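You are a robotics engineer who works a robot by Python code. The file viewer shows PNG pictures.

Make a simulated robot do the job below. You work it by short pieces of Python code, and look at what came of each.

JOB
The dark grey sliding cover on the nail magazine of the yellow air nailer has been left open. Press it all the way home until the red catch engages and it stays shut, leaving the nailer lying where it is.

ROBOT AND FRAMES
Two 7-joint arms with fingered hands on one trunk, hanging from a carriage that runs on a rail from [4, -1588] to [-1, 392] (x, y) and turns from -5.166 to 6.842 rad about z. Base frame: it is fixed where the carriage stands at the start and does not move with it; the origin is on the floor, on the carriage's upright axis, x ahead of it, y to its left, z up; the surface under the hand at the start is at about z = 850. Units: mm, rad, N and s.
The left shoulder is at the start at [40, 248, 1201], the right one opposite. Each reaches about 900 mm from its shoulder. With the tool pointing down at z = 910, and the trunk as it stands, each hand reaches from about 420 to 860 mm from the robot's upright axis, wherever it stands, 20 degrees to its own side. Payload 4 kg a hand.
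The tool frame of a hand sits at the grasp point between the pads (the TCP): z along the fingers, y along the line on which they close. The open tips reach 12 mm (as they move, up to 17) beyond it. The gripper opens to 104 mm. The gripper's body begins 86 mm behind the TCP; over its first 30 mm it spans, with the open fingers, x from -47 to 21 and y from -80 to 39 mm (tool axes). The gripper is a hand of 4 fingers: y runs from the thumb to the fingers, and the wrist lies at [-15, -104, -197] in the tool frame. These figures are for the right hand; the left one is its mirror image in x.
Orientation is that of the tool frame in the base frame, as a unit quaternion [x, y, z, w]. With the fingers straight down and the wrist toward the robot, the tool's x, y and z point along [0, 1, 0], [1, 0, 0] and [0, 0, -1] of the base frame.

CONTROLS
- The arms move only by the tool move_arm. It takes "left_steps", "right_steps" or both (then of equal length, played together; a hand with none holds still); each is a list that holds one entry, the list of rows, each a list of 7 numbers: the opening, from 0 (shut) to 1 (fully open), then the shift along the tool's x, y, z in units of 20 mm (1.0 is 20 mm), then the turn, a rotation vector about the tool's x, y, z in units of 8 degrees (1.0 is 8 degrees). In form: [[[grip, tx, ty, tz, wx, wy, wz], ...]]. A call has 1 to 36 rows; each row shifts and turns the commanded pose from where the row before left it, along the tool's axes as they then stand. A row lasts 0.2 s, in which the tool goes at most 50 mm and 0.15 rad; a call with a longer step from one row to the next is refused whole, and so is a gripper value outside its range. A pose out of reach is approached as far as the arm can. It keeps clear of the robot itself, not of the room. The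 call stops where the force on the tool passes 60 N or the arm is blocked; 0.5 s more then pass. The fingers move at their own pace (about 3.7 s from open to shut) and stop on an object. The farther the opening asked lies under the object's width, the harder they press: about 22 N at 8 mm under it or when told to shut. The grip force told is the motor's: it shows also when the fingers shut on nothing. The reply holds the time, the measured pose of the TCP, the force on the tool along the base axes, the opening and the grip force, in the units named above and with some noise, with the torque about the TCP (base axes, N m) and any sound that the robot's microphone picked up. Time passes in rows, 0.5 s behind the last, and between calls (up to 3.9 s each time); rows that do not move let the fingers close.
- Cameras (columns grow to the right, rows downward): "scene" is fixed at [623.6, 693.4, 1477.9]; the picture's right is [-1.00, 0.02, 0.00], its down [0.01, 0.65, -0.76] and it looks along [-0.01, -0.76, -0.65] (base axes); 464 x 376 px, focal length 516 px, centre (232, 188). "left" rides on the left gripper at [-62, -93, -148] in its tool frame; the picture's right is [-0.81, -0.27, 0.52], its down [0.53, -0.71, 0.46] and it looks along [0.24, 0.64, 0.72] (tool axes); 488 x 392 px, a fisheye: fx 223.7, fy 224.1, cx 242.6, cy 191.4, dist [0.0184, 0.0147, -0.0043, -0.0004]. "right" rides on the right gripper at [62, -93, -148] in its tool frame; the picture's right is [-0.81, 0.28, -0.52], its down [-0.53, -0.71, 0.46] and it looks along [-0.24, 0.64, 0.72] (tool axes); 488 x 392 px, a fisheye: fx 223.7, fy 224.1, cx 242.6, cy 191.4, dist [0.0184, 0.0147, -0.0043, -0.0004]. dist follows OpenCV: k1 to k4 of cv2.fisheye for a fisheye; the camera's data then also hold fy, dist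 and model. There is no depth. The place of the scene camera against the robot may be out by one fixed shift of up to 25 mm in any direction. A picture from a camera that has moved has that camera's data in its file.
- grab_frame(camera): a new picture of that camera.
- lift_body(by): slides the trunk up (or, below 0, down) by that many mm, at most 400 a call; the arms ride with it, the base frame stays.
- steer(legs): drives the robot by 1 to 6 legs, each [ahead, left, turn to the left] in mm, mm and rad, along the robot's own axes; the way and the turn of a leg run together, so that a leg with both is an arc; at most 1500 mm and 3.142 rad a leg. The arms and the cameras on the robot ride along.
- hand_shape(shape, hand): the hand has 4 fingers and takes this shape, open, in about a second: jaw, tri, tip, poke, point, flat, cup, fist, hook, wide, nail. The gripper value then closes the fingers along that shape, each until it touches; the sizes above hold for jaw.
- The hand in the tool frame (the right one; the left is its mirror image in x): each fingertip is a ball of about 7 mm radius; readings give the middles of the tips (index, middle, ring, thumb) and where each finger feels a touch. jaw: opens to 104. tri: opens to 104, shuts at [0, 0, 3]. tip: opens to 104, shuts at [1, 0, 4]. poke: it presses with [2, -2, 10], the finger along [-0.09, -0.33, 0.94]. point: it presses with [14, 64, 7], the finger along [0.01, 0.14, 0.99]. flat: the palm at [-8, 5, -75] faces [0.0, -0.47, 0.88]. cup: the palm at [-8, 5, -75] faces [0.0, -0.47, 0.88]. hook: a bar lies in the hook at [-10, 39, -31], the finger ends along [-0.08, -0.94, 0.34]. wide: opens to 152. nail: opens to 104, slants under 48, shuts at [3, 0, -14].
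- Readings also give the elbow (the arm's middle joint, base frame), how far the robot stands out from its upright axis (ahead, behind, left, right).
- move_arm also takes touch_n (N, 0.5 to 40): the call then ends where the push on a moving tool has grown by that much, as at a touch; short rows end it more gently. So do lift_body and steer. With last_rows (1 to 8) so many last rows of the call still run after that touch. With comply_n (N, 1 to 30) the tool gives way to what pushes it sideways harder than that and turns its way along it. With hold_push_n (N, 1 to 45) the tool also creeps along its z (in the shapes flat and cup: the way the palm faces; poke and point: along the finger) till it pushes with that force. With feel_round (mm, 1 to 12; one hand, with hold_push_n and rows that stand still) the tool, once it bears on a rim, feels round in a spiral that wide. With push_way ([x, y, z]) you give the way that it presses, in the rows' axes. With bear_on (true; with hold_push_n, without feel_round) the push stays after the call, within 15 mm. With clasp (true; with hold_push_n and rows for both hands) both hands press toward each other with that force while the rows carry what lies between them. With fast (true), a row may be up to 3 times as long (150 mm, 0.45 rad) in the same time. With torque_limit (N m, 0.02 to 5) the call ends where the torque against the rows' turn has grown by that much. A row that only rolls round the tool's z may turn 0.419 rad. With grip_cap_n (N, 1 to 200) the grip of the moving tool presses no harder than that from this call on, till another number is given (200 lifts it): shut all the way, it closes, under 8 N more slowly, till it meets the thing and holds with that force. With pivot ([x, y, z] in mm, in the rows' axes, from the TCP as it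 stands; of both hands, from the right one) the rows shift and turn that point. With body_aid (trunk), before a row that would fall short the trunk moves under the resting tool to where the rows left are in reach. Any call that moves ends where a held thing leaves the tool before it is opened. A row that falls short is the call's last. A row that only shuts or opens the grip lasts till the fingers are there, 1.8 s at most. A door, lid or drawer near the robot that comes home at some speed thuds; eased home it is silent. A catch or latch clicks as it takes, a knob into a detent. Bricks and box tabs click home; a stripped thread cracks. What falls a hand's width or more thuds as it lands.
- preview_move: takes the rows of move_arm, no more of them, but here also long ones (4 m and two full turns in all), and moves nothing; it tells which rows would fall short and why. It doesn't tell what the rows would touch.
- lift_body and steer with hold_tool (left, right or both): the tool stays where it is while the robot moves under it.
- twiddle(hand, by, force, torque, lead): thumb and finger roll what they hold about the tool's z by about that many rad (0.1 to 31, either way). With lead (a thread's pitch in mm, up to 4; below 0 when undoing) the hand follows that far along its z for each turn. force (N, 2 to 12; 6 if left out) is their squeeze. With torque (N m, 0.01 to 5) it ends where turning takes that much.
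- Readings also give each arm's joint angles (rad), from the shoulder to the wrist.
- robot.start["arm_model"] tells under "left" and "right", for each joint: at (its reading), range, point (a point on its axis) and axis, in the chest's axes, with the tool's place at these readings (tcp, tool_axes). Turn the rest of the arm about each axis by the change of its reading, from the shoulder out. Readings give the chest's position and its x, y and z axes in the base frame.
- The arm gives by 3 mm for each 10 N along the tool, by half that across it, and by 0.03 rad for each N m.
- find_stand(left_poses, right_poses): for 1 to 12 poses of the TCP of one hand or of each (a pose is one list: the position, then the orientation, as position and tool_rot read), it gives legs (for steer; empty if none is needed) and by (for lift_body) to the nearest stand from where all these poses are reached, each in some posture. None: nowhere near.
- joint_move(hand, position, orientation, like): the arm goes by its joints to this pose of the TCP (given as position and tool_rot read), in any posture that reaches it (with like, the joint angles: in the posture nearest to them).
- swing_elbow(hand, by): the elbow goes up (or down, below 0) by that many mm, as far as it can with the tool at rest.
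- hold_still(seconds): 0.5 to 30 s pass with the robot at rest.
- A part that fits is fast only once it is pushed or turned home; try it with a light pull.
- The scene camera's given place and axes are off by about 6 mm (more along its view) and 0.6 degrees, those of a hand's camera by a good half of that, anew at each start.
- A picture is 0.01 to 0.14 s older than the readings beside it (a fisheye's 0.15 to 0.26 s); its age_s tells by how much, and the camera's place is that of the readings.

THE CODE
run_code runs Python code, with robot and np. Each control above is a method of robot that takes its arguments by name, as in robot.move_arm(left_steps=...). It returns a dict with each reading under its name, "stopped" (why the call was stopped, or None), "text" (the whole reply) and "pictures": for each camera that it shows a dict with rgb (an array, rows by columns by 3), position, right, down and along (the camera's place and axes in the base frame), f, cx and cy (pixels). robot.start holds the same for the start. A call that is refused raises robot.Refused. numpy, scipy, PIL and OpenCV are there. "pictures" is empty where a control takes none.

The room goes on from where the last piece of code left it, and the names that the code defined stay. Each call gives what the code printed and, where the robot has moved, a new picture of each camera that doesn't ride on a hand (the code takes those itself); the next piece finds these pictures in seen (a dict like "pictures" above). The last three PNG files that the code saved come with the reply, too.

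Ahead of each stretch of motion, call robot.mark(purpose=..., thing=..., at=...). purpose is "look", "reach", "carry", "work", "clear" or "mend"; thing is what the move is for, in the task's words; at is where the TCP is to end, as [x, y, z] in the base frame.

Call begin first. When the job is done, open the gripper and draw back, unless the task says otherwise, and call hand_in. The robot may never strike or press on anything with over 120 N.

Request:
begin()

```text
The code runs in /workdir/runs/start0.
clock: 0.0
left_position: [504.1, 389.5, 1097.9]
left_tool_rot: [0.707, 0.707, 0.001, 0.0]
left_ft_force: [-0.2, -0.4, -0.4]
left_wrist_torque: [0.01, -0.01, 0.02]
left_finger_gap: 103.5
left_gripper_force: 0.0
left_shape: jaw
left_fingertips: [[-5.9, 56.9, 2.8], [10.9, 59.4, 3.9], [28.3, 60.6, -0.4], [0.0, -59.4, 2.1]]
left_joint angles: [0.546, 1.063, -0.047, 2.056, 1.052, -1.672, 0.445]
left_elbow: [150.7, 534.8, 1079.5]
right_position: [636.6, -17.6, 1123.5]
right_tool_rot: [0.706, 0.708, -0.001, 0.0]
right_ft_force: [-0.2, -0.5, -0.4]
right_wrist_torque: [-0.04, -0.02, -0.01]
right_finger_gap: 103.6
right_gripper_force: 0.1
right_shape: jaw
right_fingertips: [[5.7, 57.4, 3.4], [-11.2, 58.7, 4.1], [-28.4, 58.7, 0.4], [0.0, -58.9, 1.8]]
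right_joint angles: [1.595, 0.316, -1.274, 1.433, -2.162, 1.559, -2.11]
right_elbow: [359.8, -321.2, 1217.0]
trunk travel left (down, up): [-323.0, 440.0]
robot x, y, heading: [0.6, -2.7, -0.0]
stands out: [712.0, 94.0, 612.0, 397.0]
chest position: [-0.1, 0.4, 1201.3]
chest axes: [[1.0, 0.0, 0.0], [0.0, 1.0, 0.0], [0.0, 0.0, 1.0]]
at 0 s; pictures: scene
```

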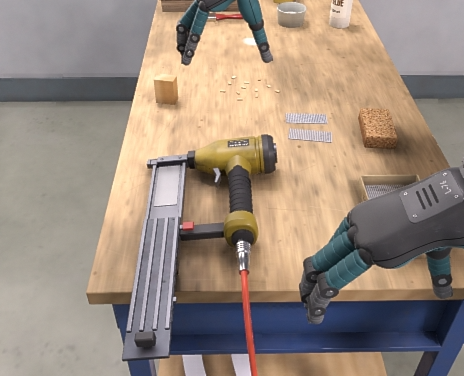

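```python
from PIL import Image
import cv2
print(robot.start.keys())
P0={}
for c in ['scene','left','right']:
    r=robot.grab_frame(camera=c)
    p=r['pictures'][c]; P0[c]=p
    print(c,{k:v for k,v in p.items() if k!='rgb'})
    im=Image.fromarray(p['rgb']); im=im.resize((im.width*3,im.height*3),Image.LANCZOS); im.save(c+'0.png')
print(robot.start['arm_model'])
```

```text
dict_keys(['stopped', 'text', 'clock', 'left_position', 'left_tool_rot', 'left_ft_force', 'left_wrist_torque', 'left_finger_gap', 'left_gripper_force', 'left_shape', 'left_fingertips', 'left_joint angles', 'left_elbow', 'right_position', 'right_tool_rot', 'right_ft_force', 'right_wrist_torque', 'right_finger_gap', 'right_gripper_force', 'right_shape', 'right_fingertips', 'right_joint angles', 'right_elbow', 'trunk travel left (down, up)', 'robot x, y, heading', 'stands out', 'chest position', 'chest axes', 'pictures', 'arm_model'])
scene {'position': array([ 623.6,  693.4, 1477.9]), 'right': array([-0.9999,  0.0167,  0.    ]), 'down': array([ 0.0108,  0.6493, -0.7604]), 'along': array([-0.0127, -0.7603, -0.6494]), 'f': 516.5, 'cx': 232.0, 'cy': 188.0, 'age_s': 0.094}
left {'position': array([ 409.9,  328.2, 1244.5]), 'right': array([-0.2755, -0.811 , -0.516 ]), 'down': array([-0.7135,  0.5322, -0.4557]), 'along': array([ 0.6442,  0.2426, -0.7253]), 'f': 223.7, 'cx': 242.6, 'cy': 191.4, 'fy': 224.1, 'dist': array([ 0.0184,  0.0147, -0.0043, -0.0004]), 'model': 'fisheye', 'age_s': 0.203}
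right {'position': array([ 545. ,   42.9, 1273.8]), 'right': array([ 0.2752, -0.8107,  0.5168]), 'down': array([-0.7134, -0.5325, -0.4555]), 'along': array([ 0.6444, -0.2434, -0.725 ]), 'f': 223.7, 'cx': 242.6, 'cy': 191.4, 'fy': 224.1, 'dist': array([ 0.0184,  0.0147, -0.0043, -0.0004]), 'model': 'fisheye', 'age_s': 0.238}
{'left': {'at': [0.54646, 1.0636, -0.04712, 2.0553, 1.05243, -1.67272, 0.44488], 'range': [[-1.15192, 2.96706], [-0.40143, 2.56563], [-2.56563, 2.56563], [0.03491, 2.51327], [-2.86234, 2.86234], [-2.00713, 2.00713], [-3.00197, 3.00197]], 'point': [[40.0, 176.5, 0.0], [40.0, 248.3, 0.0], [64.6, 333.4, -40.4], [148.8, 531.2, -119.8], [242.1, 506.6, -54.2], [399.0, 404.4, 94.3], [432.1, 404.4, 50.4]], 'axis': [[0.0, -1.0, 0.0], [0.8544, 0.0, 0.5196], [-0.2524, -0.8741, 0.415], [0.4135, -0.4852, -0.7705], [-0.6566, 0.4273, -0.6215], [-0.3431, -0.903, -0.2584], [-0.6014, -0.0001, 0.7989]], 'slides': [False, False, False, False, False, False, False], 'tcp': [503.4, 389.4, -103.0], 'tool_axes': [[-0.0008, 1.0, -0.0005], [1.0, 0.0008, -0.0005], [-0.0005, -0.0005, -1.0]]}, 'right': {'at': [1.59506, 0.31538, -1.27426, 1.43309, -2.16159, 1.5591, -2.11028], 'range': [[-1.15192, 2.96706], [-0.40143, 2.56563], [-2.56563, 2.56563], [0.03491, 2.51327], [-2.86234, 2.86234], [-2.00713, 2.00713], [-3.00197, 3.00197]], 'point': [[40.0, -176.5, 0.0], [40.0, -248.3, 0.0], [132.5, -278.5, 2.3], [357.3, -320.9, 16.7], [431.9, -237.7, 49.8], [531.7, -32.6, 121.5], [564.8, -32.6, 77.5]], 'axis': [[0.0, -1.0, 0.0], [0.0242, 0.0, -0.9997], [0.9504, -0.3102, 0.023], [-0.1138, -0.2779, 0.9539], [0.4173, 0.858, 0.2997], [-0.6854, 0.5136, -0.5161], [0.6016, 0.0002, -0.7988]], 'slides': [False, False, False, False, False, False, False], 'tcp': [636.1, -17.6, -75.8], 'tool_axes': [[-0.0001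, 1.0, 0.0001], [1.0, 0.0001, -0.0003], [-0.0003, 0.0001, -1.0]]}}
at 0 s; pictures: scene0.png, left0.png, right0.png
```

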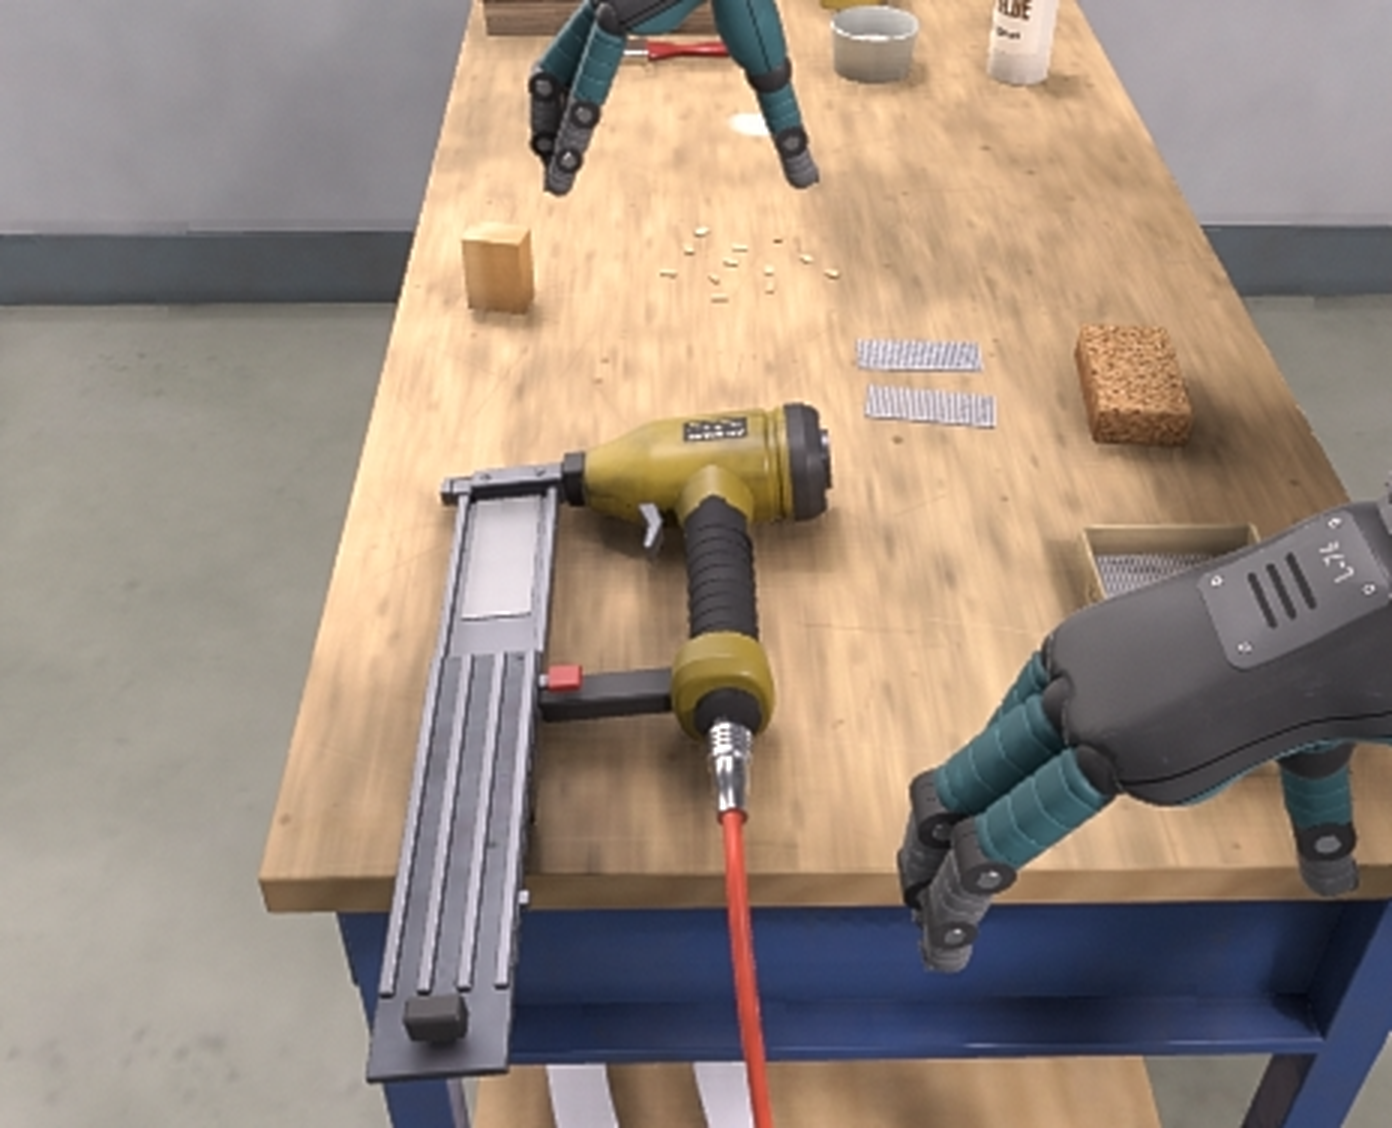

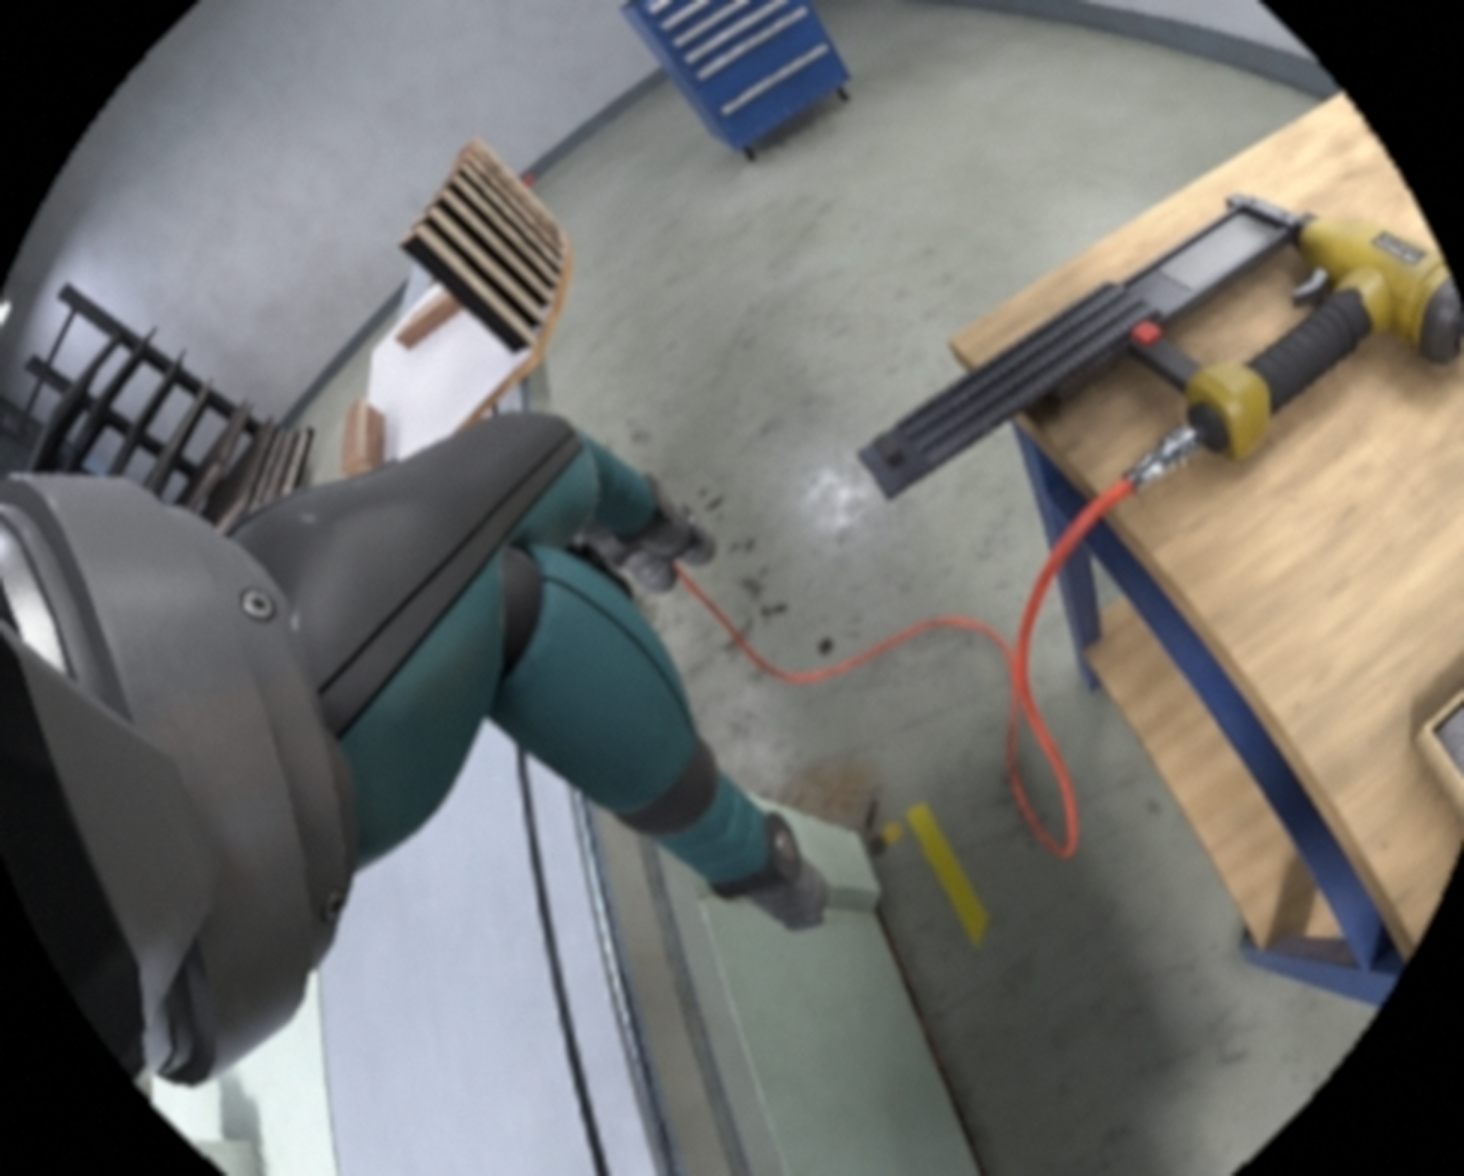

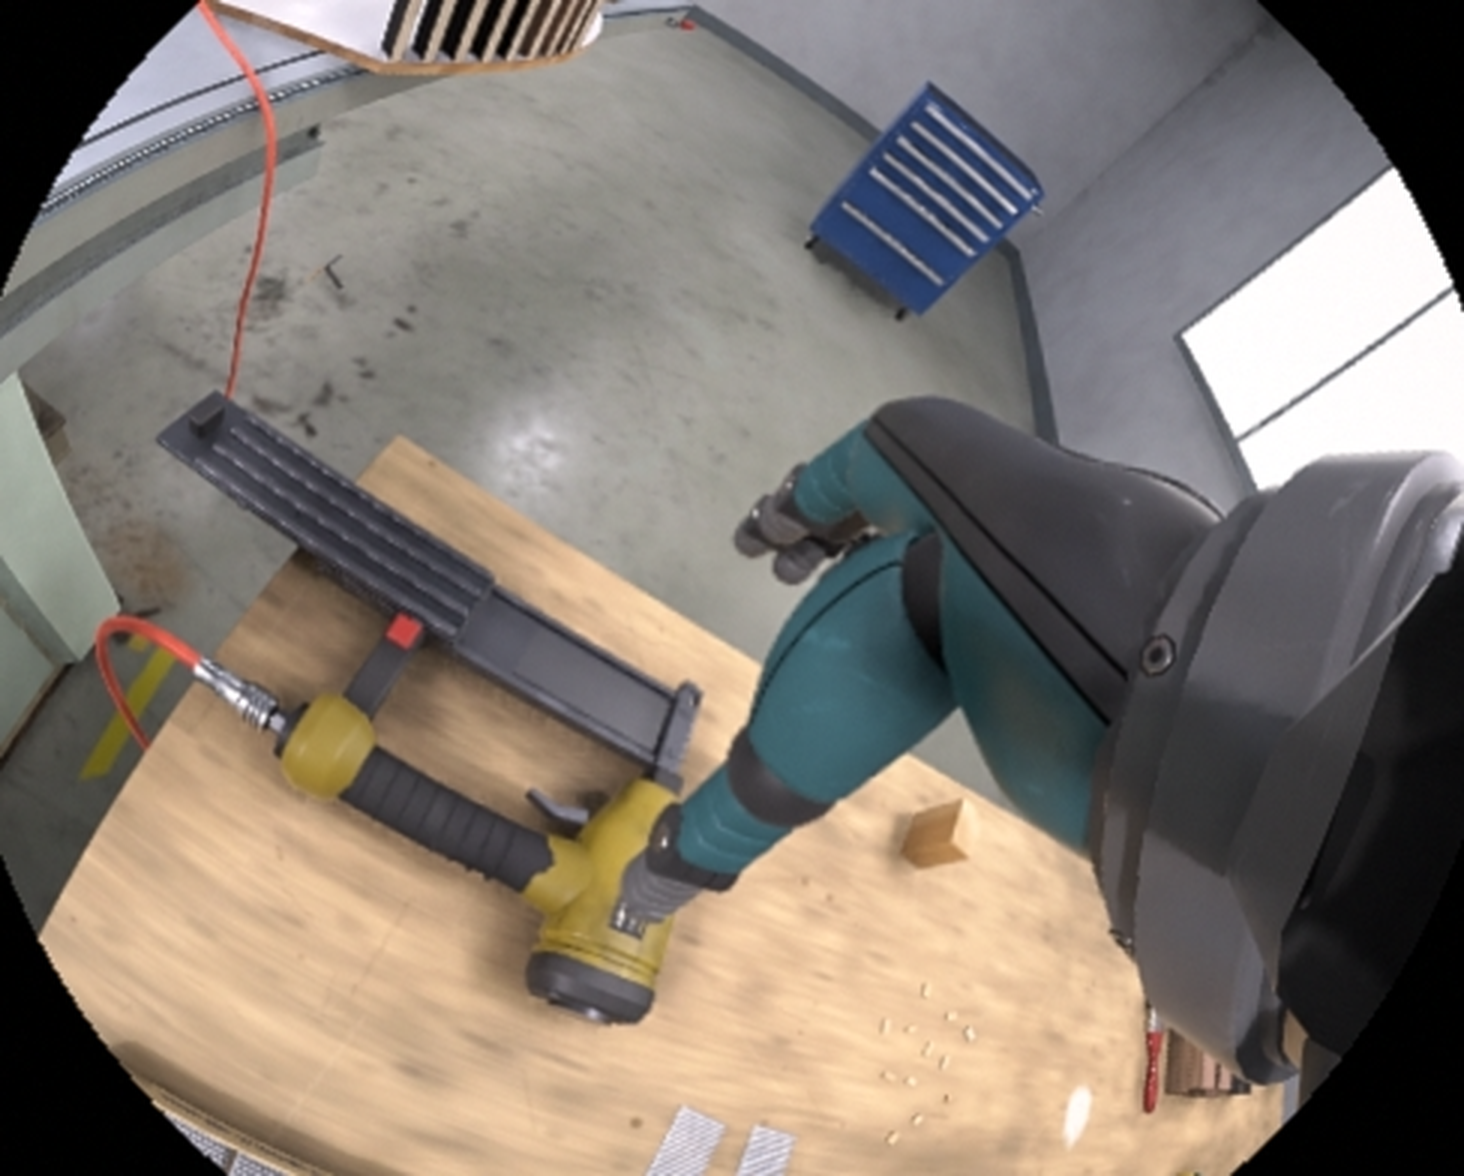

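```python
from PIL import ImageDraw
def grab(c,n=6):
    ps=[robot.grab_frame(camera=c)['pictures'][c] for _ in range(n)]
    p=dict(ps[-1]); p['rgb']=np.mean([q['rgb'].astype(float) for q in ps],0).round().astype(np.uint8)
    for k in ['position','right','down','along']: p[k]=np.mean([q[k] for q in ps],0)
    return p
def crop(p,box,s,name,gamma=1.0,step=10,pts=None):
    x0,y0,x1,y1=box
    a=(255*(p['rgb']/255.)**gamma).astype(np.uint8)
    im=Image.fromarray(a).crop(box).resize(((x1-x0)*s,(y1-y0)*s),Image.BICUBIC)
    d=ImageDraw.Draw(im)
    for x in range((x0//step+1)*step,x1,step):
        X=(x-x0+.5)*s; d.line([X,0,X,8],fill='cyan'); d.text((X+2,8),str(x),fill='cyan')
    for y in range((y0//step+1)*step,y1,step):
        Y=(y-y0+.5)*s; d.line([0,Y,8,Y],fill='cyan'); d.text((10,Y-5),str(y),fill='cyan')
    if pts is not None:
        for q in pts:
            u,v=proj(p,q); X=(u-x0+.5)*s;Y=(v-y0+.5)*s
            d.ellipse([X-3,Y-3,X+3,Y+3],outline='lime')
    im.save(name)
def ray(p,u,v):
    if p.get('model')=='fisheye':
        K=np.array([[p['f'],0,p['cx']],[0,p['fy'],p['cy']],[0,0,1]])
        x,y=cv2.fisheye.undistortPoints(np.array([[[u,v]]],float),K,np.array(p['dist'],float))[0,0]
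    else: x,y=(u-p['cx'])/p['f'],(v-p['cy'])/p['f']
    d=x*p['right']+y*p['down']+p['along']
    return p['position'],d/np.linalg.norm(d)
def proj(p,q):
    d=np.array(q,float)-p['position']; x,y,z=d@p['right'],d@p['down'],d@p['along']
    if p.get('model')=='fisheye':
        r=np.hypot(x,y); t=np.arctan2(r,z); k=p['dist']
        td=t*(1+k[0]*t**2+k[1]*t**4+k[2]*t**6+k[3]*t**8)
        return p['cx']+p['f']*td*x/r,p['cy']+p['fy']*td*y/r
    return p['cx']+p['f']*x/z,p['cy']+p['f']*y/z
def tri(obs):
    A=np.zeros((3,3));b=np.zeros(3);R=[ray(*o) for o in obs]
    for o,d in R:
        M=np.eye(3)-np.outer(d,d);A+=M;b+=M@o
    q=np.linalg.solve(A,b)
    return q.round(1),[round(float(np.linalg.norm(np.cross(q-o,d))),1) for o,d in R]
def atz(p,u,v,z):
    o,d=ray(p,u,v); return (o+d*(z-o[2])/d[2]).round(1)
for c in P0: P0[c]=grab(c)
crop(P0['scene'],(110,125,290,370),6,'a.png',.8)
crop(P0['left'],(275,50,488,185),7,'b.png',.7)
crop(P0['right'],(40,115,250,350),6,'c.png',.7)
print(robot.grab_frame(camera='scene')['text'])
```

```text
taken
at 0 s; pictures: a.png, b.png, c.png
```

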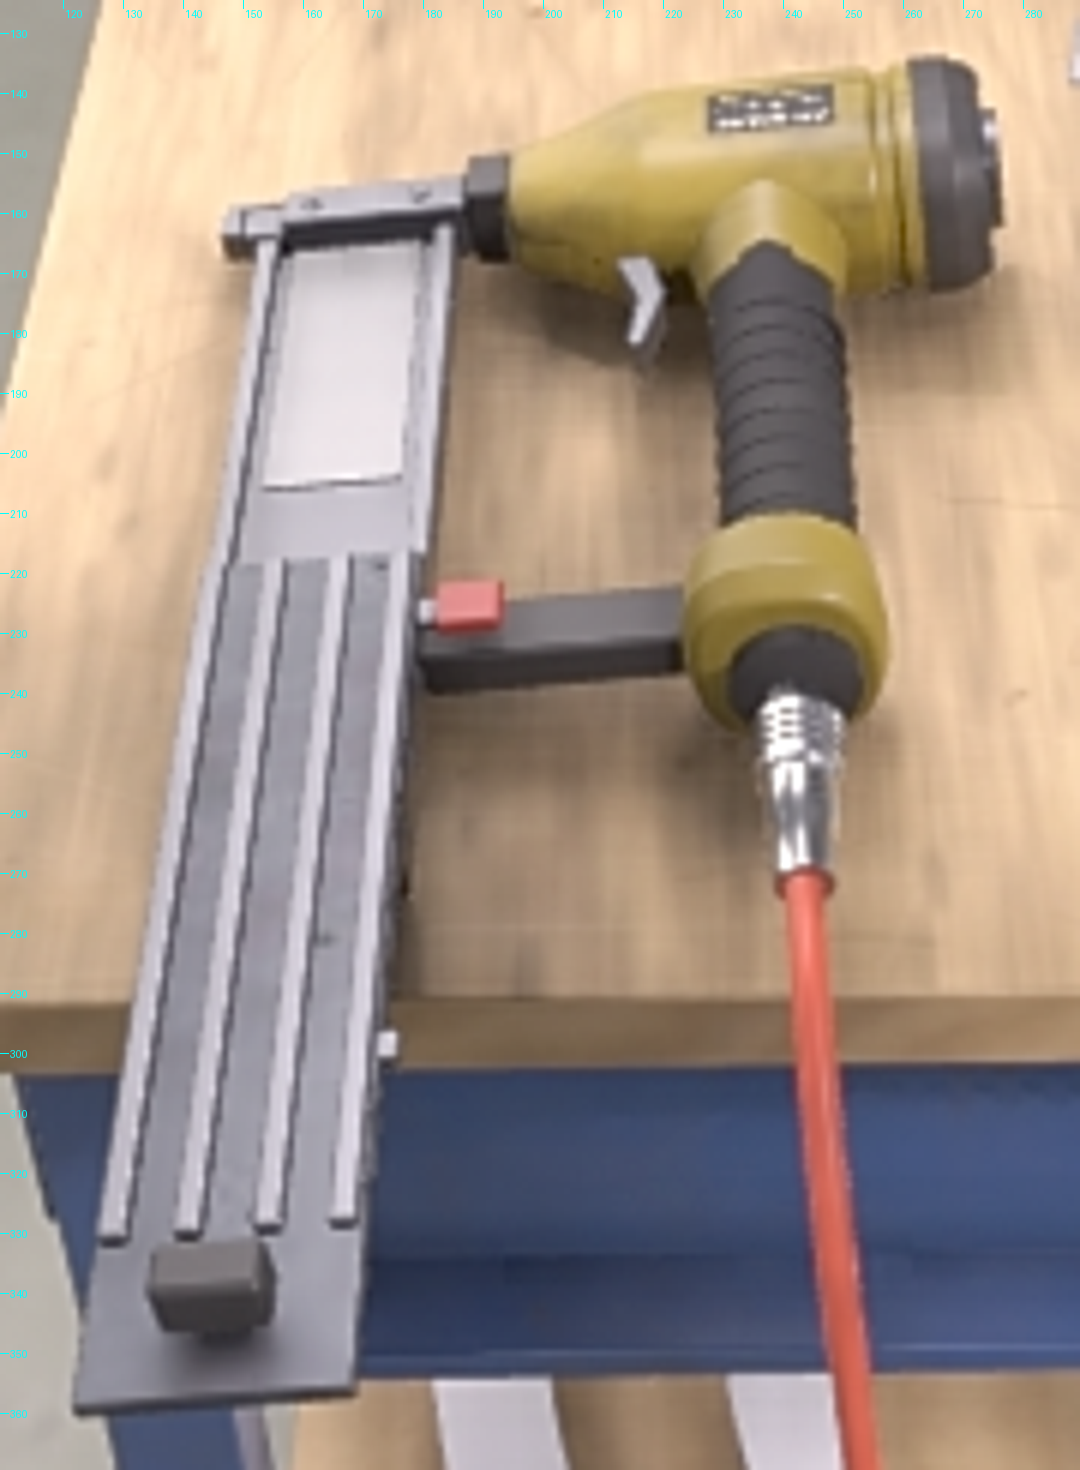

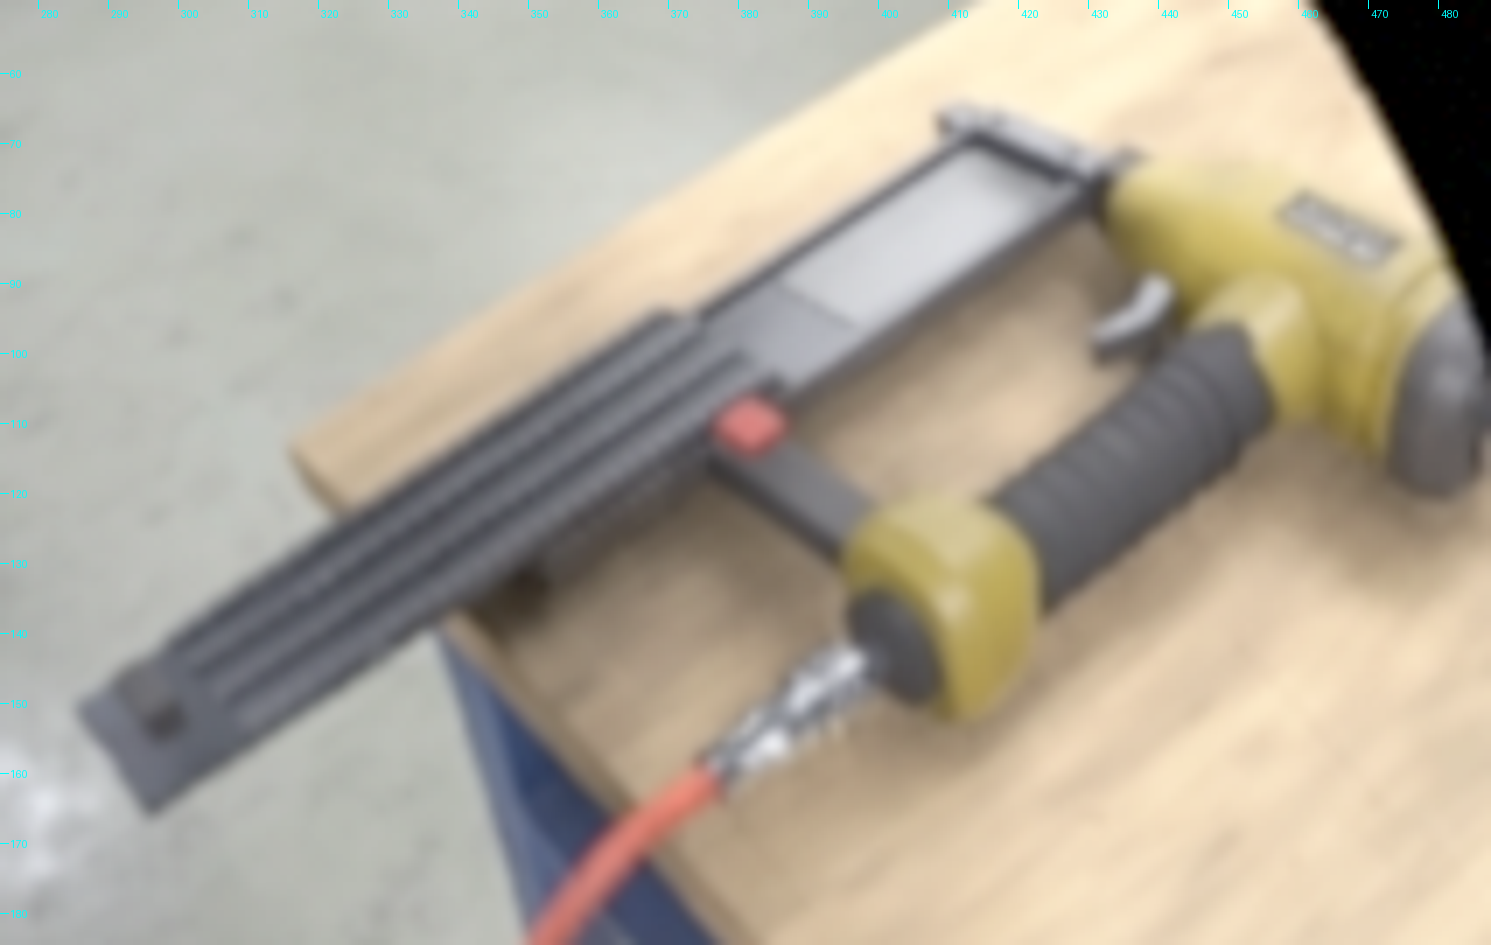

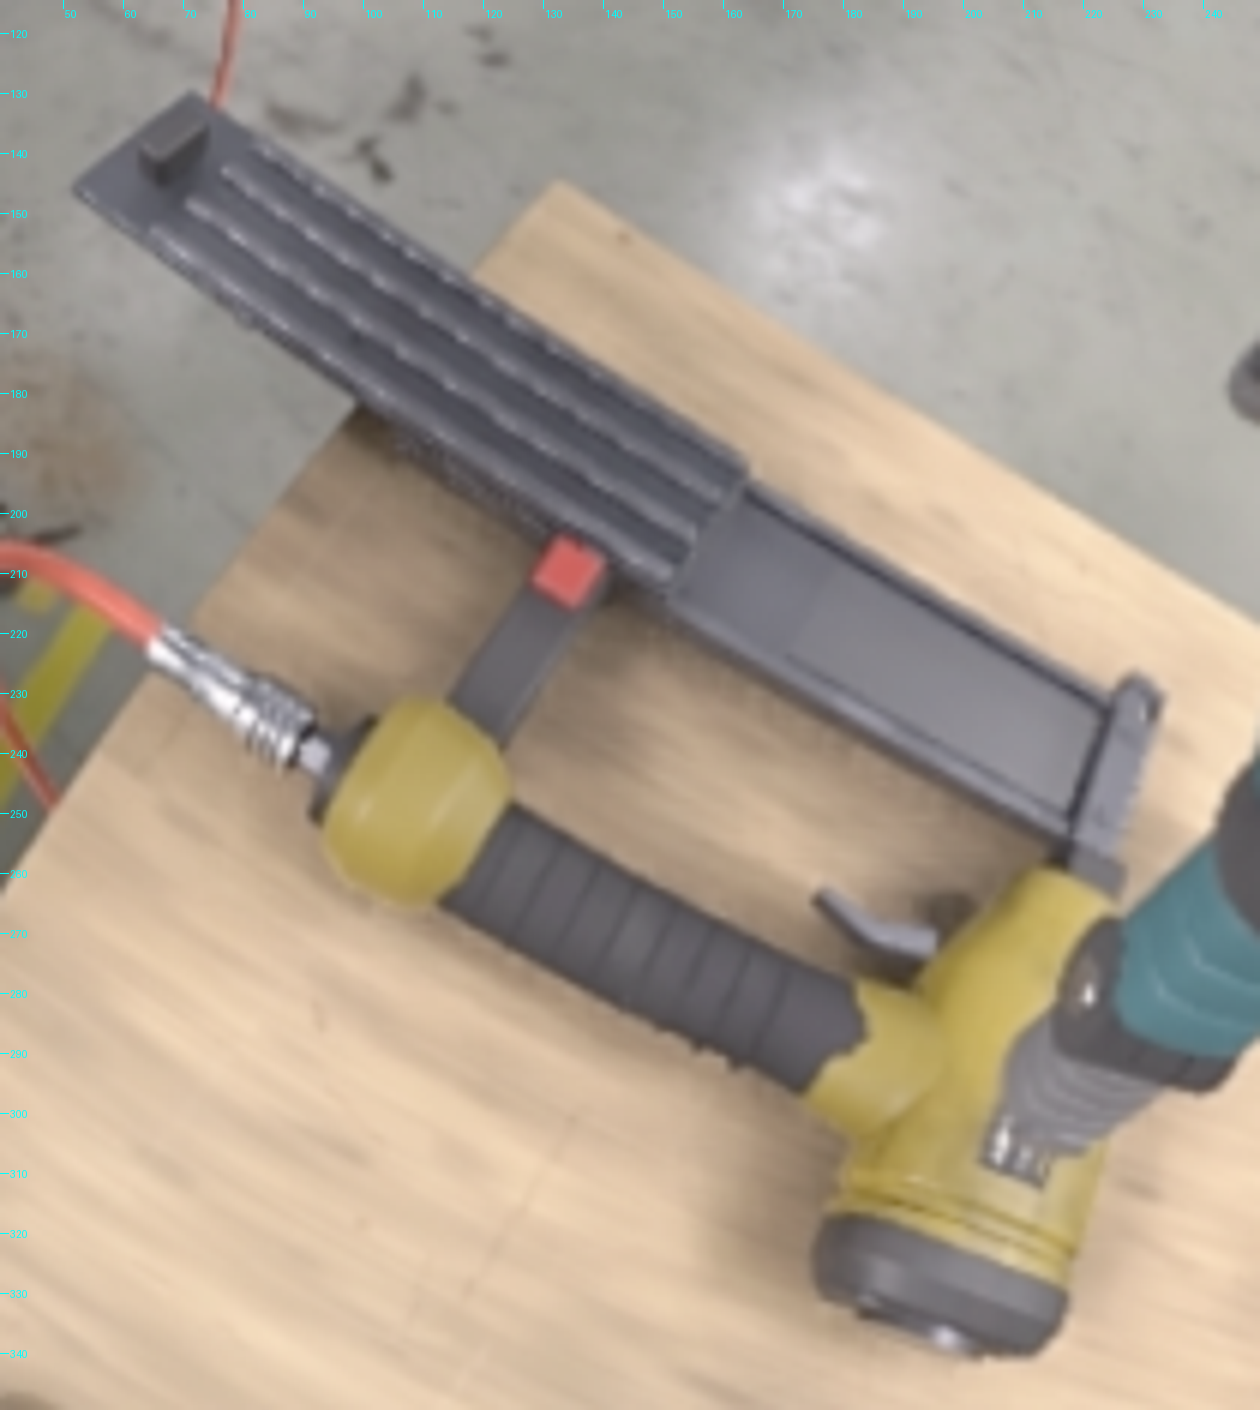

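```python
S=lambda X,Y:(P0['scene'],110+X/6-.5,125+Y/6-.5)
L=lambda X,Y:(P0['left'],275+X/7-.5,50+Y/7-.5)
Rr=lambda X,Y:(P0['right'],40+X/6-.5,115+Y/6-.5)
F={
'end_far':[S(75,1408),L(76,708),Rr(192,91)],
'end_near':[S(354,1388),L(150,817),Rr(72,188)],
'knobtop':[S(208,1263),L(143,686),Rr(174,137)],
'red':[S(470,600),L(752,420),Rr(568,570)],
'bench':[(P0['scene'],86.5,292.5),L(288,447),Rr(558,178)],
'cov_front_far':[S(212,566),L(660,311),Rr(748,468)],
'cov_front_near':[S(412,552),L(782,380),Rr(668,590)],
'nailsB_near':[S(402,472),L(862,328),Rr(785,655)],
'nailsB_far':[S(262,486),L(782,285),Rr(835,565)],
'hose':[S(805,875),L(712,775),Rr(155,640)],
'trigger':[S(637,340),L(1098,335),Rr(820,893)],
'nose':[S(226,215),L(945,112),Rr(1148,682)],
'gripTop':[S(768,240),L(1238,325),Rr(865,1030)],
}
for k,o in F.items(): print(k,'all',tri(o),'LR',tri(o[1:]),'SR',tri([o[0],o[2]]))
st=robot.start
from scipy.spatial.transform import Rotation as Rot
for h in ['left','right']:
    R=Rot.from_quat(st[h+'_tool_rot']).as_matrix()
    for t in st[h+'_fingertips']:
        q=np.array(st[h+'_position'])+R@np.array(t); print(h,q.round(1),np.round(proj(P0['scene'],q),1))
pts=[np.array(st[h+'_position'])+Rot.from_quat(st[h+'_tool_rot']).apply(t) for h in ['left','right'] for t in st[h+'_fingertips']]
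crop(P0['scene'],(160,0,464,340),4,'a.png',.8,pts=pts)
crop(P0['left'],(160,130,320,330),5,'b.png',.8,pts=pts)
crop(P0['right'],(160,130,320,330),5,'c.png',.8,pts=pts)
```

```text
end_far all (array([771.5, 319.4, 871.2]), [10.8, 2.2, 9.7]) LR (array([784.2, 321.3, 863.2]), [1.9, 1.9]) SR (array([771.1, 318.4, 869.8]), [10.2, 10.2])
end_near all (array([711. , 319.4, 876.4]), [11.3, 2.5, 9.9]) LR (array([722.8, 321.2, 867.9]), [1.8, 1.8]) SR (array([710.4, 318.4, 874.7]), [10.5, 10.5])
knobtop all (array([742.8, 297.6, 891.2]), [10.6, 3.7, 9.2]) LR (array([755.8, 299.6, 882.1]), [0.5, 0.5]) SR (array([742.1, 295.6, 889.1]), [9.6, 9.6])
red all (array([695.3,  96.7, 895.8]), [10.9, 4.1, 9.9]) LR (array([708.1,  93.2, 884.7]), [1.3, 1.3]) SR (array([694.1,  94.4, 895.6]), [10.2, 10.2])
bench all (array([844.5, 195.5, 851.8]), [9.2, 3.4, 9.7]) LR (array([861.2, 195.3, 840. ]), [2.3, 2.3]) SR (array([844. , 193.4, 852. ]), [9.3, 9.3])
cov_front_far all (array([767.8,  70.1, 882. ]), [9.6, 7.1, 9.5]) LR (array([786.8,  65.1, 864.2]), [0.1, 0.1]) SR (array([766. ,  66.3, 882.8]), [8.7, 8.7])
cov_front_near all (array([712.2,  68.8, 885.4]), [9.6, 4.8, 9.6]) LR (array([726.3,  64.4, 871.3]), [1.6, 1.6]) SR (array([711. ,  66.4, 886.9]), [9.3, 9.3])
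nailsB_near all (array([718. ,  26.9, 878. ]), [9.4, 4.5, 9.4]) LR (array([732. ,  20.8, 863.9]), [1.6, 1.6]) SR (array([716.8,  24.9, 879.5]), [9.1, 9.1])
nailsB_far all (array([758.1,  26.6, 873.1]), [8.7, 4.3, 9.3]) LR (array([773.3,  20.6, 858.9]), [2.0, 2.0]) SR (array([757. ,  24.8, 874.9]), [8.7, 8.7])
hose all (array([609.8, 186.8, 886.6]), [12.2, 3.8, 9.9]) LR (array([619.5, 185.5, 877.7]), [1.1, 1.1]) SR (array([608.3, 185.1, 884.8]), [10.9, 10.9])
trigger all (array([651.1, -13.8, 893.1]), [10.5, 4.4, 9.2]) LR (array([662.3, -21.1, 880.8]), [0.8, 0.8]) SR (array([649.6, -15.9, 893.4]), [9.6, 9.6])
nose all (array([778.7, -87.1, 882.4]), [7.3, 7.4, 8.6]) LR (array([ 799.9, -101.5,  860. ]), [0.8, 0.8]) SR (array([776.4, -88.6, 886.8]), [6.9, 6.9])
gripTop all (array([614.5, -37. , 910.6]), [12.9, 5.9, 11.6]) LR (array([627.6, -47.6, 893.6]), [1.3, 1.3]) SR (array([612.7, -39. , 912.9]), [11.9, 11.9])
left [ 561.   383.6 1095.2] [293.2 283. ]
left [ 563.5  400.4 1094.1] [292.3 298.3]
left [ 564.7  417.8 1098.4] [293.4 311.2]
left [ 444.7  389.5 1095.7] [418.4 286. ]
right [ 694.   -11.7 1120. ] [176.7  63.6]
right [ 695.3  -28.6 1119.3] [176.6  58.8]
right [ 695.4  -45.8 1123.1] [177.1  51.4]
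right [ 577.7  -17.8 1121.8] [254.7  60. ]
at 0 s; pictures: a.png, b.png, c.png
```

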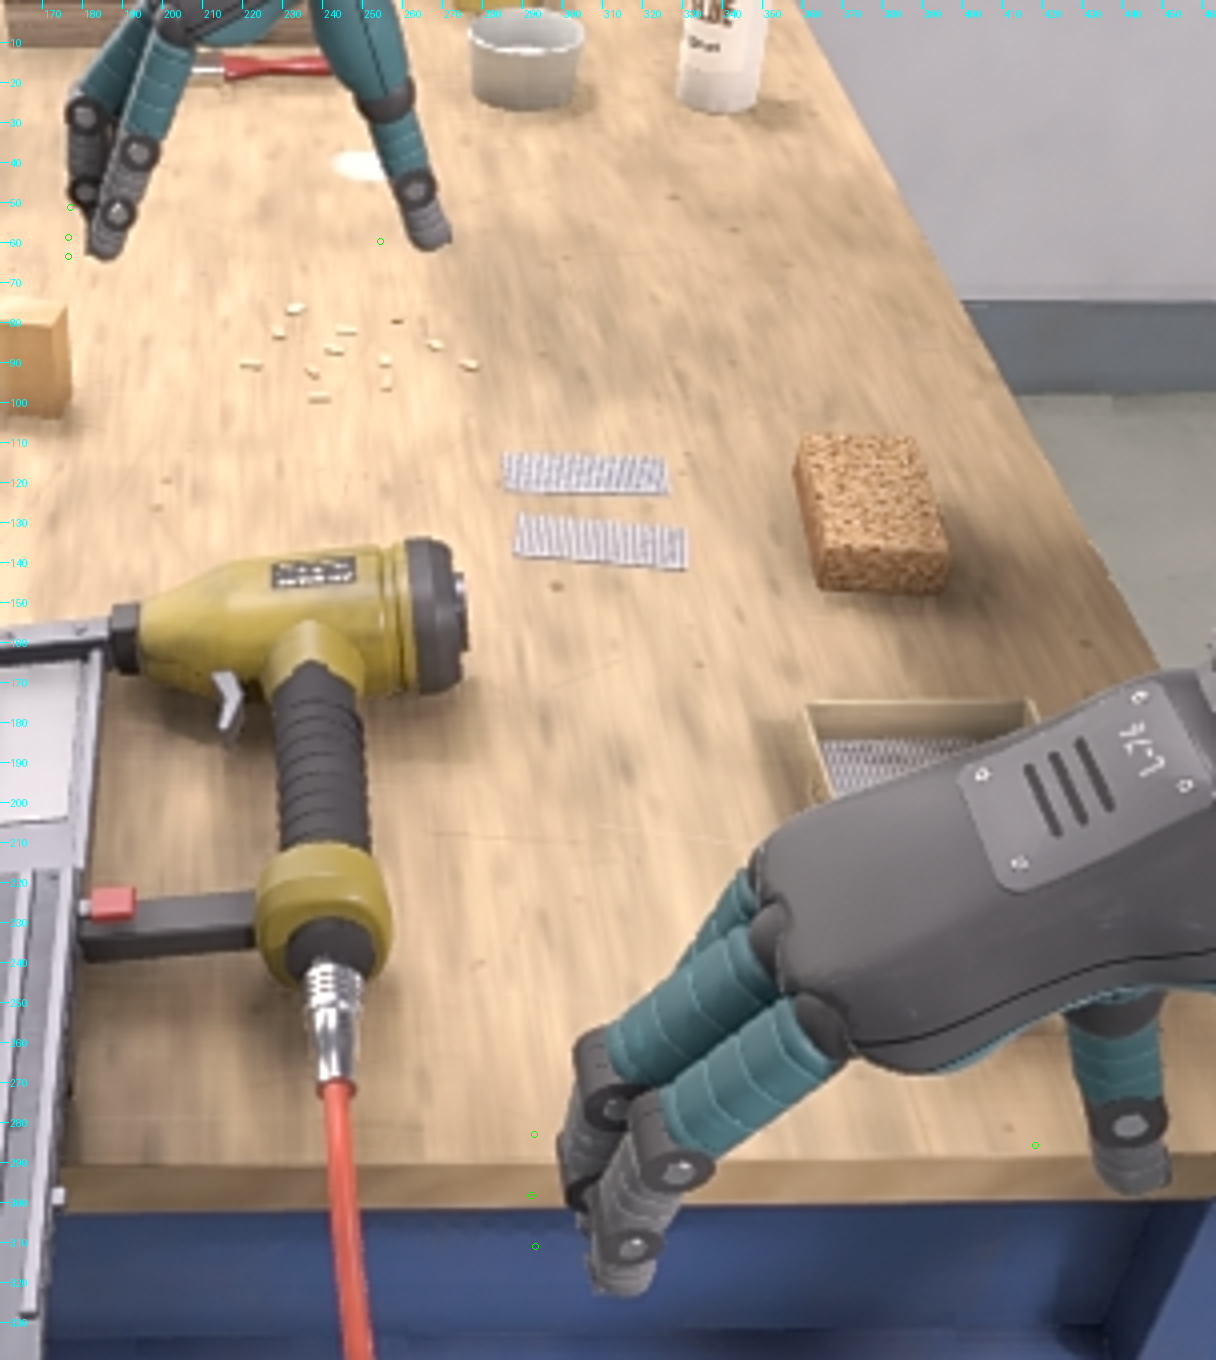

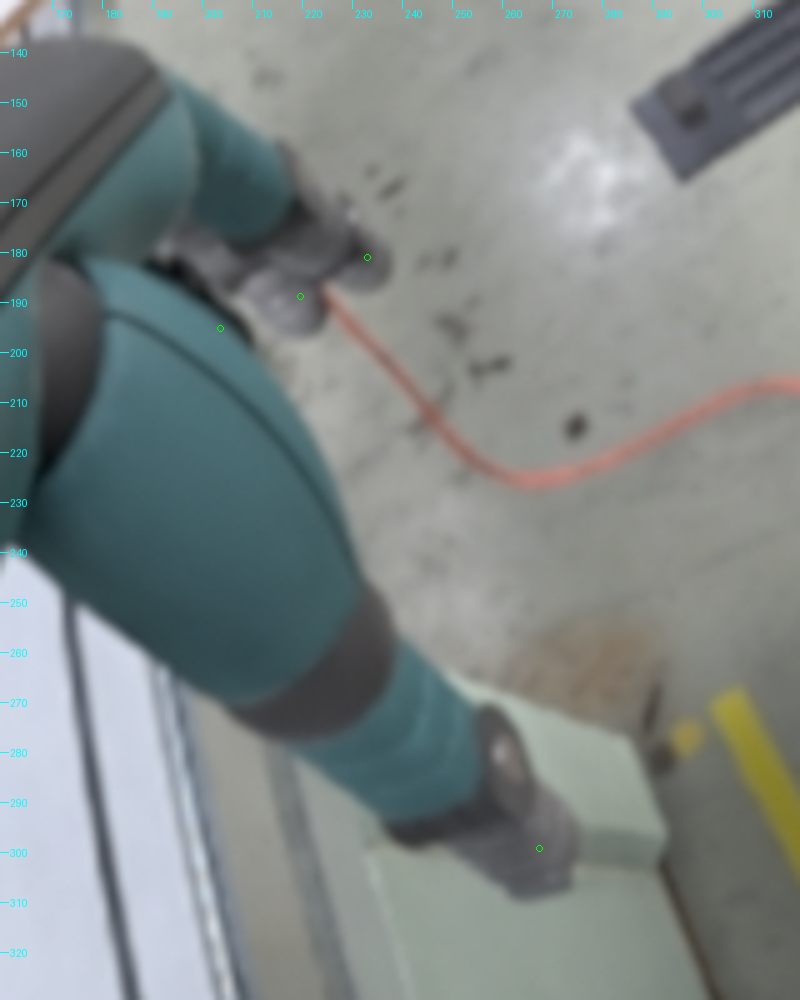

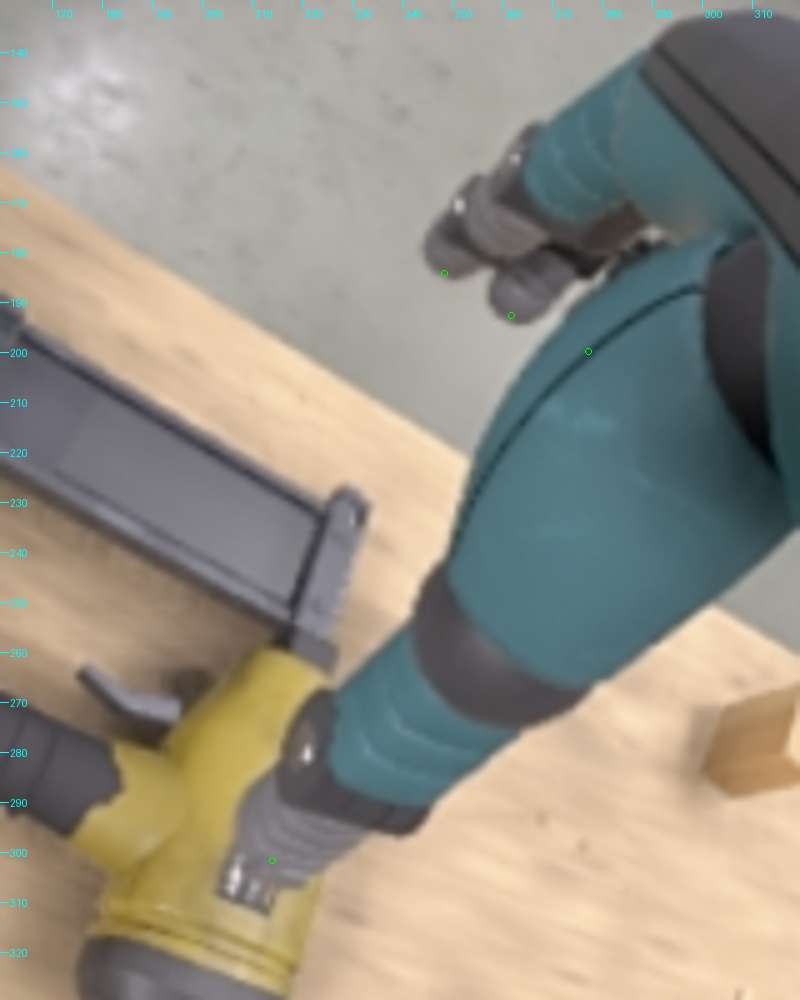

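```python
from scipy.optimize import least_squares
def corr(p,v):
    # v: shift in camera axes (3), rot in camera axes (3)
    M=np.array([p['right'],p['down'],p['along']]).T
    q=dict(p); q['position']=p['position']+M@v[:3]
    M2=M@Rot.from_rotvec(v[3:]).as_matrix()
    q['right'],q['down'],q['along']=M2.T
    return q
cams=['scene','left','right']
known=[('scene',pts[3],160+1132/4-.5,1165/4-.5),('scene',pts[2],160+622/4-.5,1270/4-.5),('scene',pts[7],160+430/4-.5,232/4-.5),('scene',pts[4],160+105/4-.5,243/4-.5)]
for c,i,X,Y in [('left',0,362,263),('left',1,292,305),('left',3,535,858),('right',4,452,250),('right',5,519,294),('right',7,277,850)]:
    known.append((c,pts[i],160+X/5-.5,130+Y/5-.5))
names=list(F)
def res(x):
    C={c:corr(P0[c],x[6*i:6*i+6]) for i,c in enumerate(cams)}
    r=list(x[0:3]/15)+list(x[3:6]/.007)+list(x[6:9]/2.2)+list(x[9:12]/.004)+list(x[12:15]/2.2)+list(x[15:18]/.004)
    for c,q,u,v in known: r+=list((np.array(proj(C[c],q))-[u,v])/1.5)
    for j,k in enumerate(names):
        q=x[18+3*j:21+3*j]
        for c,o in zip(cams,F[k]): r+=list((np.array(proj(C[c],q))-o[1:])/.6)
        if k=='bench': r.append((q[2]-850)/4)
    return np.array(r)
x0=np.r_[np.zeros(18),np.concatenate([tri(F[k][1:])[0] for k in names])]
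s=least_squares(res,x0,loss='soft_l1',x_scale='jac')
cal={c:s.x[6*i:6*i+6] for i,c in enumerate(cams)}
np.set_printoptions(suppress=True,precision=4,linewidth=160)
print(cal,s.cost)
sd=np.sqrt(np.diag(np.linalg.inv(s.jac.T@s.jac)))
for j,k in enumerate(names): print(k,s.x[18+3*j:21+3*j].round(1),sd[18+3*j:21+3*j].round(1))
C0={c:corr(P0[c],cal[c]) for c in cams}
def ortho(p,z,name,xr=(540,880),yr=(-160,340),s=2.5,gamma=.75):
    xs=np.arange(xr[1],xr[0],-1/s); ys=np.arange(yr[1],yr[0],-1/s)
    X,Y=np.meshgrid(xs,ys,indexing='ij')
    Q=np.stack([X,Y,np.full_like(X,z)],-1)
    u,v=proj(p,Q)
    a=cv2.remap(p['rgb'],u.astype(np.float32),v.astype(np.float32),cv2.INTER_CUBIC)
    im=Image.fromarray((255*(a/255.)**gamma).astype(np.uint8)); d=ImageDraw.Draw(im)
    for x in range(xr[0],xr[1],20):
        for y in range(yr[0],yr[1],20):
            d.point([(yr[1]-y)*s,(xr[1]-x)*s],fill='cyan')
        d.text((0,(xr[1]-x)*s-5),str(x),fill='blue')
    for y in range(yr[0],yr[1],20): d.text(((yr[1]-y)*s-8,0),str(y),fill='blue')
    im.save(name)
ortho(C0['scene'],880,'a.png'); ortho(C0['right'],880,'b.png');ortho(C0['left'],880,'c.png')
```

```text
{'scene': array([-15.7297,  -4.5431,  13.8376,  -0.0063,  -0.0027,   0.0005]), 'left': array([ 0.5952, -0.7465, -0.2477,  0.0038,  0.0031,  0.0004]), 'right': array([-0.513 ,  2.5913, -0.3458, -0.0021, -0.0042, -0.0003])} 13.713786582370748
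end_far [777.1 317.7 869.4] [2.2 1.5 2.6]
end_near [716.6 317.3 874.7] [1.8 1.4 2.4]
knobtop [748.6 295.6 889.2] [1.9 1.5 2.5]
red [702.4  93.2 889.8] [1.8 1.5 2.5]
bench [851.3 193.5 848.2] [2.6 1.7 2.7]
cov_front_far [775.5  65.2 875.2] [2.2 1.8 2.8]
cov_front_near [719.8  64.7 879. ] [1.9 1.6 2.7]
nailsB_near [726.   21.9 870.3] [2.  1.8 2.9]
nailsB_far [766.7  21.8 865.3] [2.2 1.9 3. ]
hose [615.7 184.  883. ] [1.4 1.3 2.2]
trigger [658.4 -20.  884.3] [1.7 2.  3.2]
nose [789.1 -96.2 871.7] [2.6 2.8 3.8]
gripTop [621.8 -44.4 901.5] [1.8 2.3 3.1]
at 0 s; pictures: a.png, b.png, c.png
```

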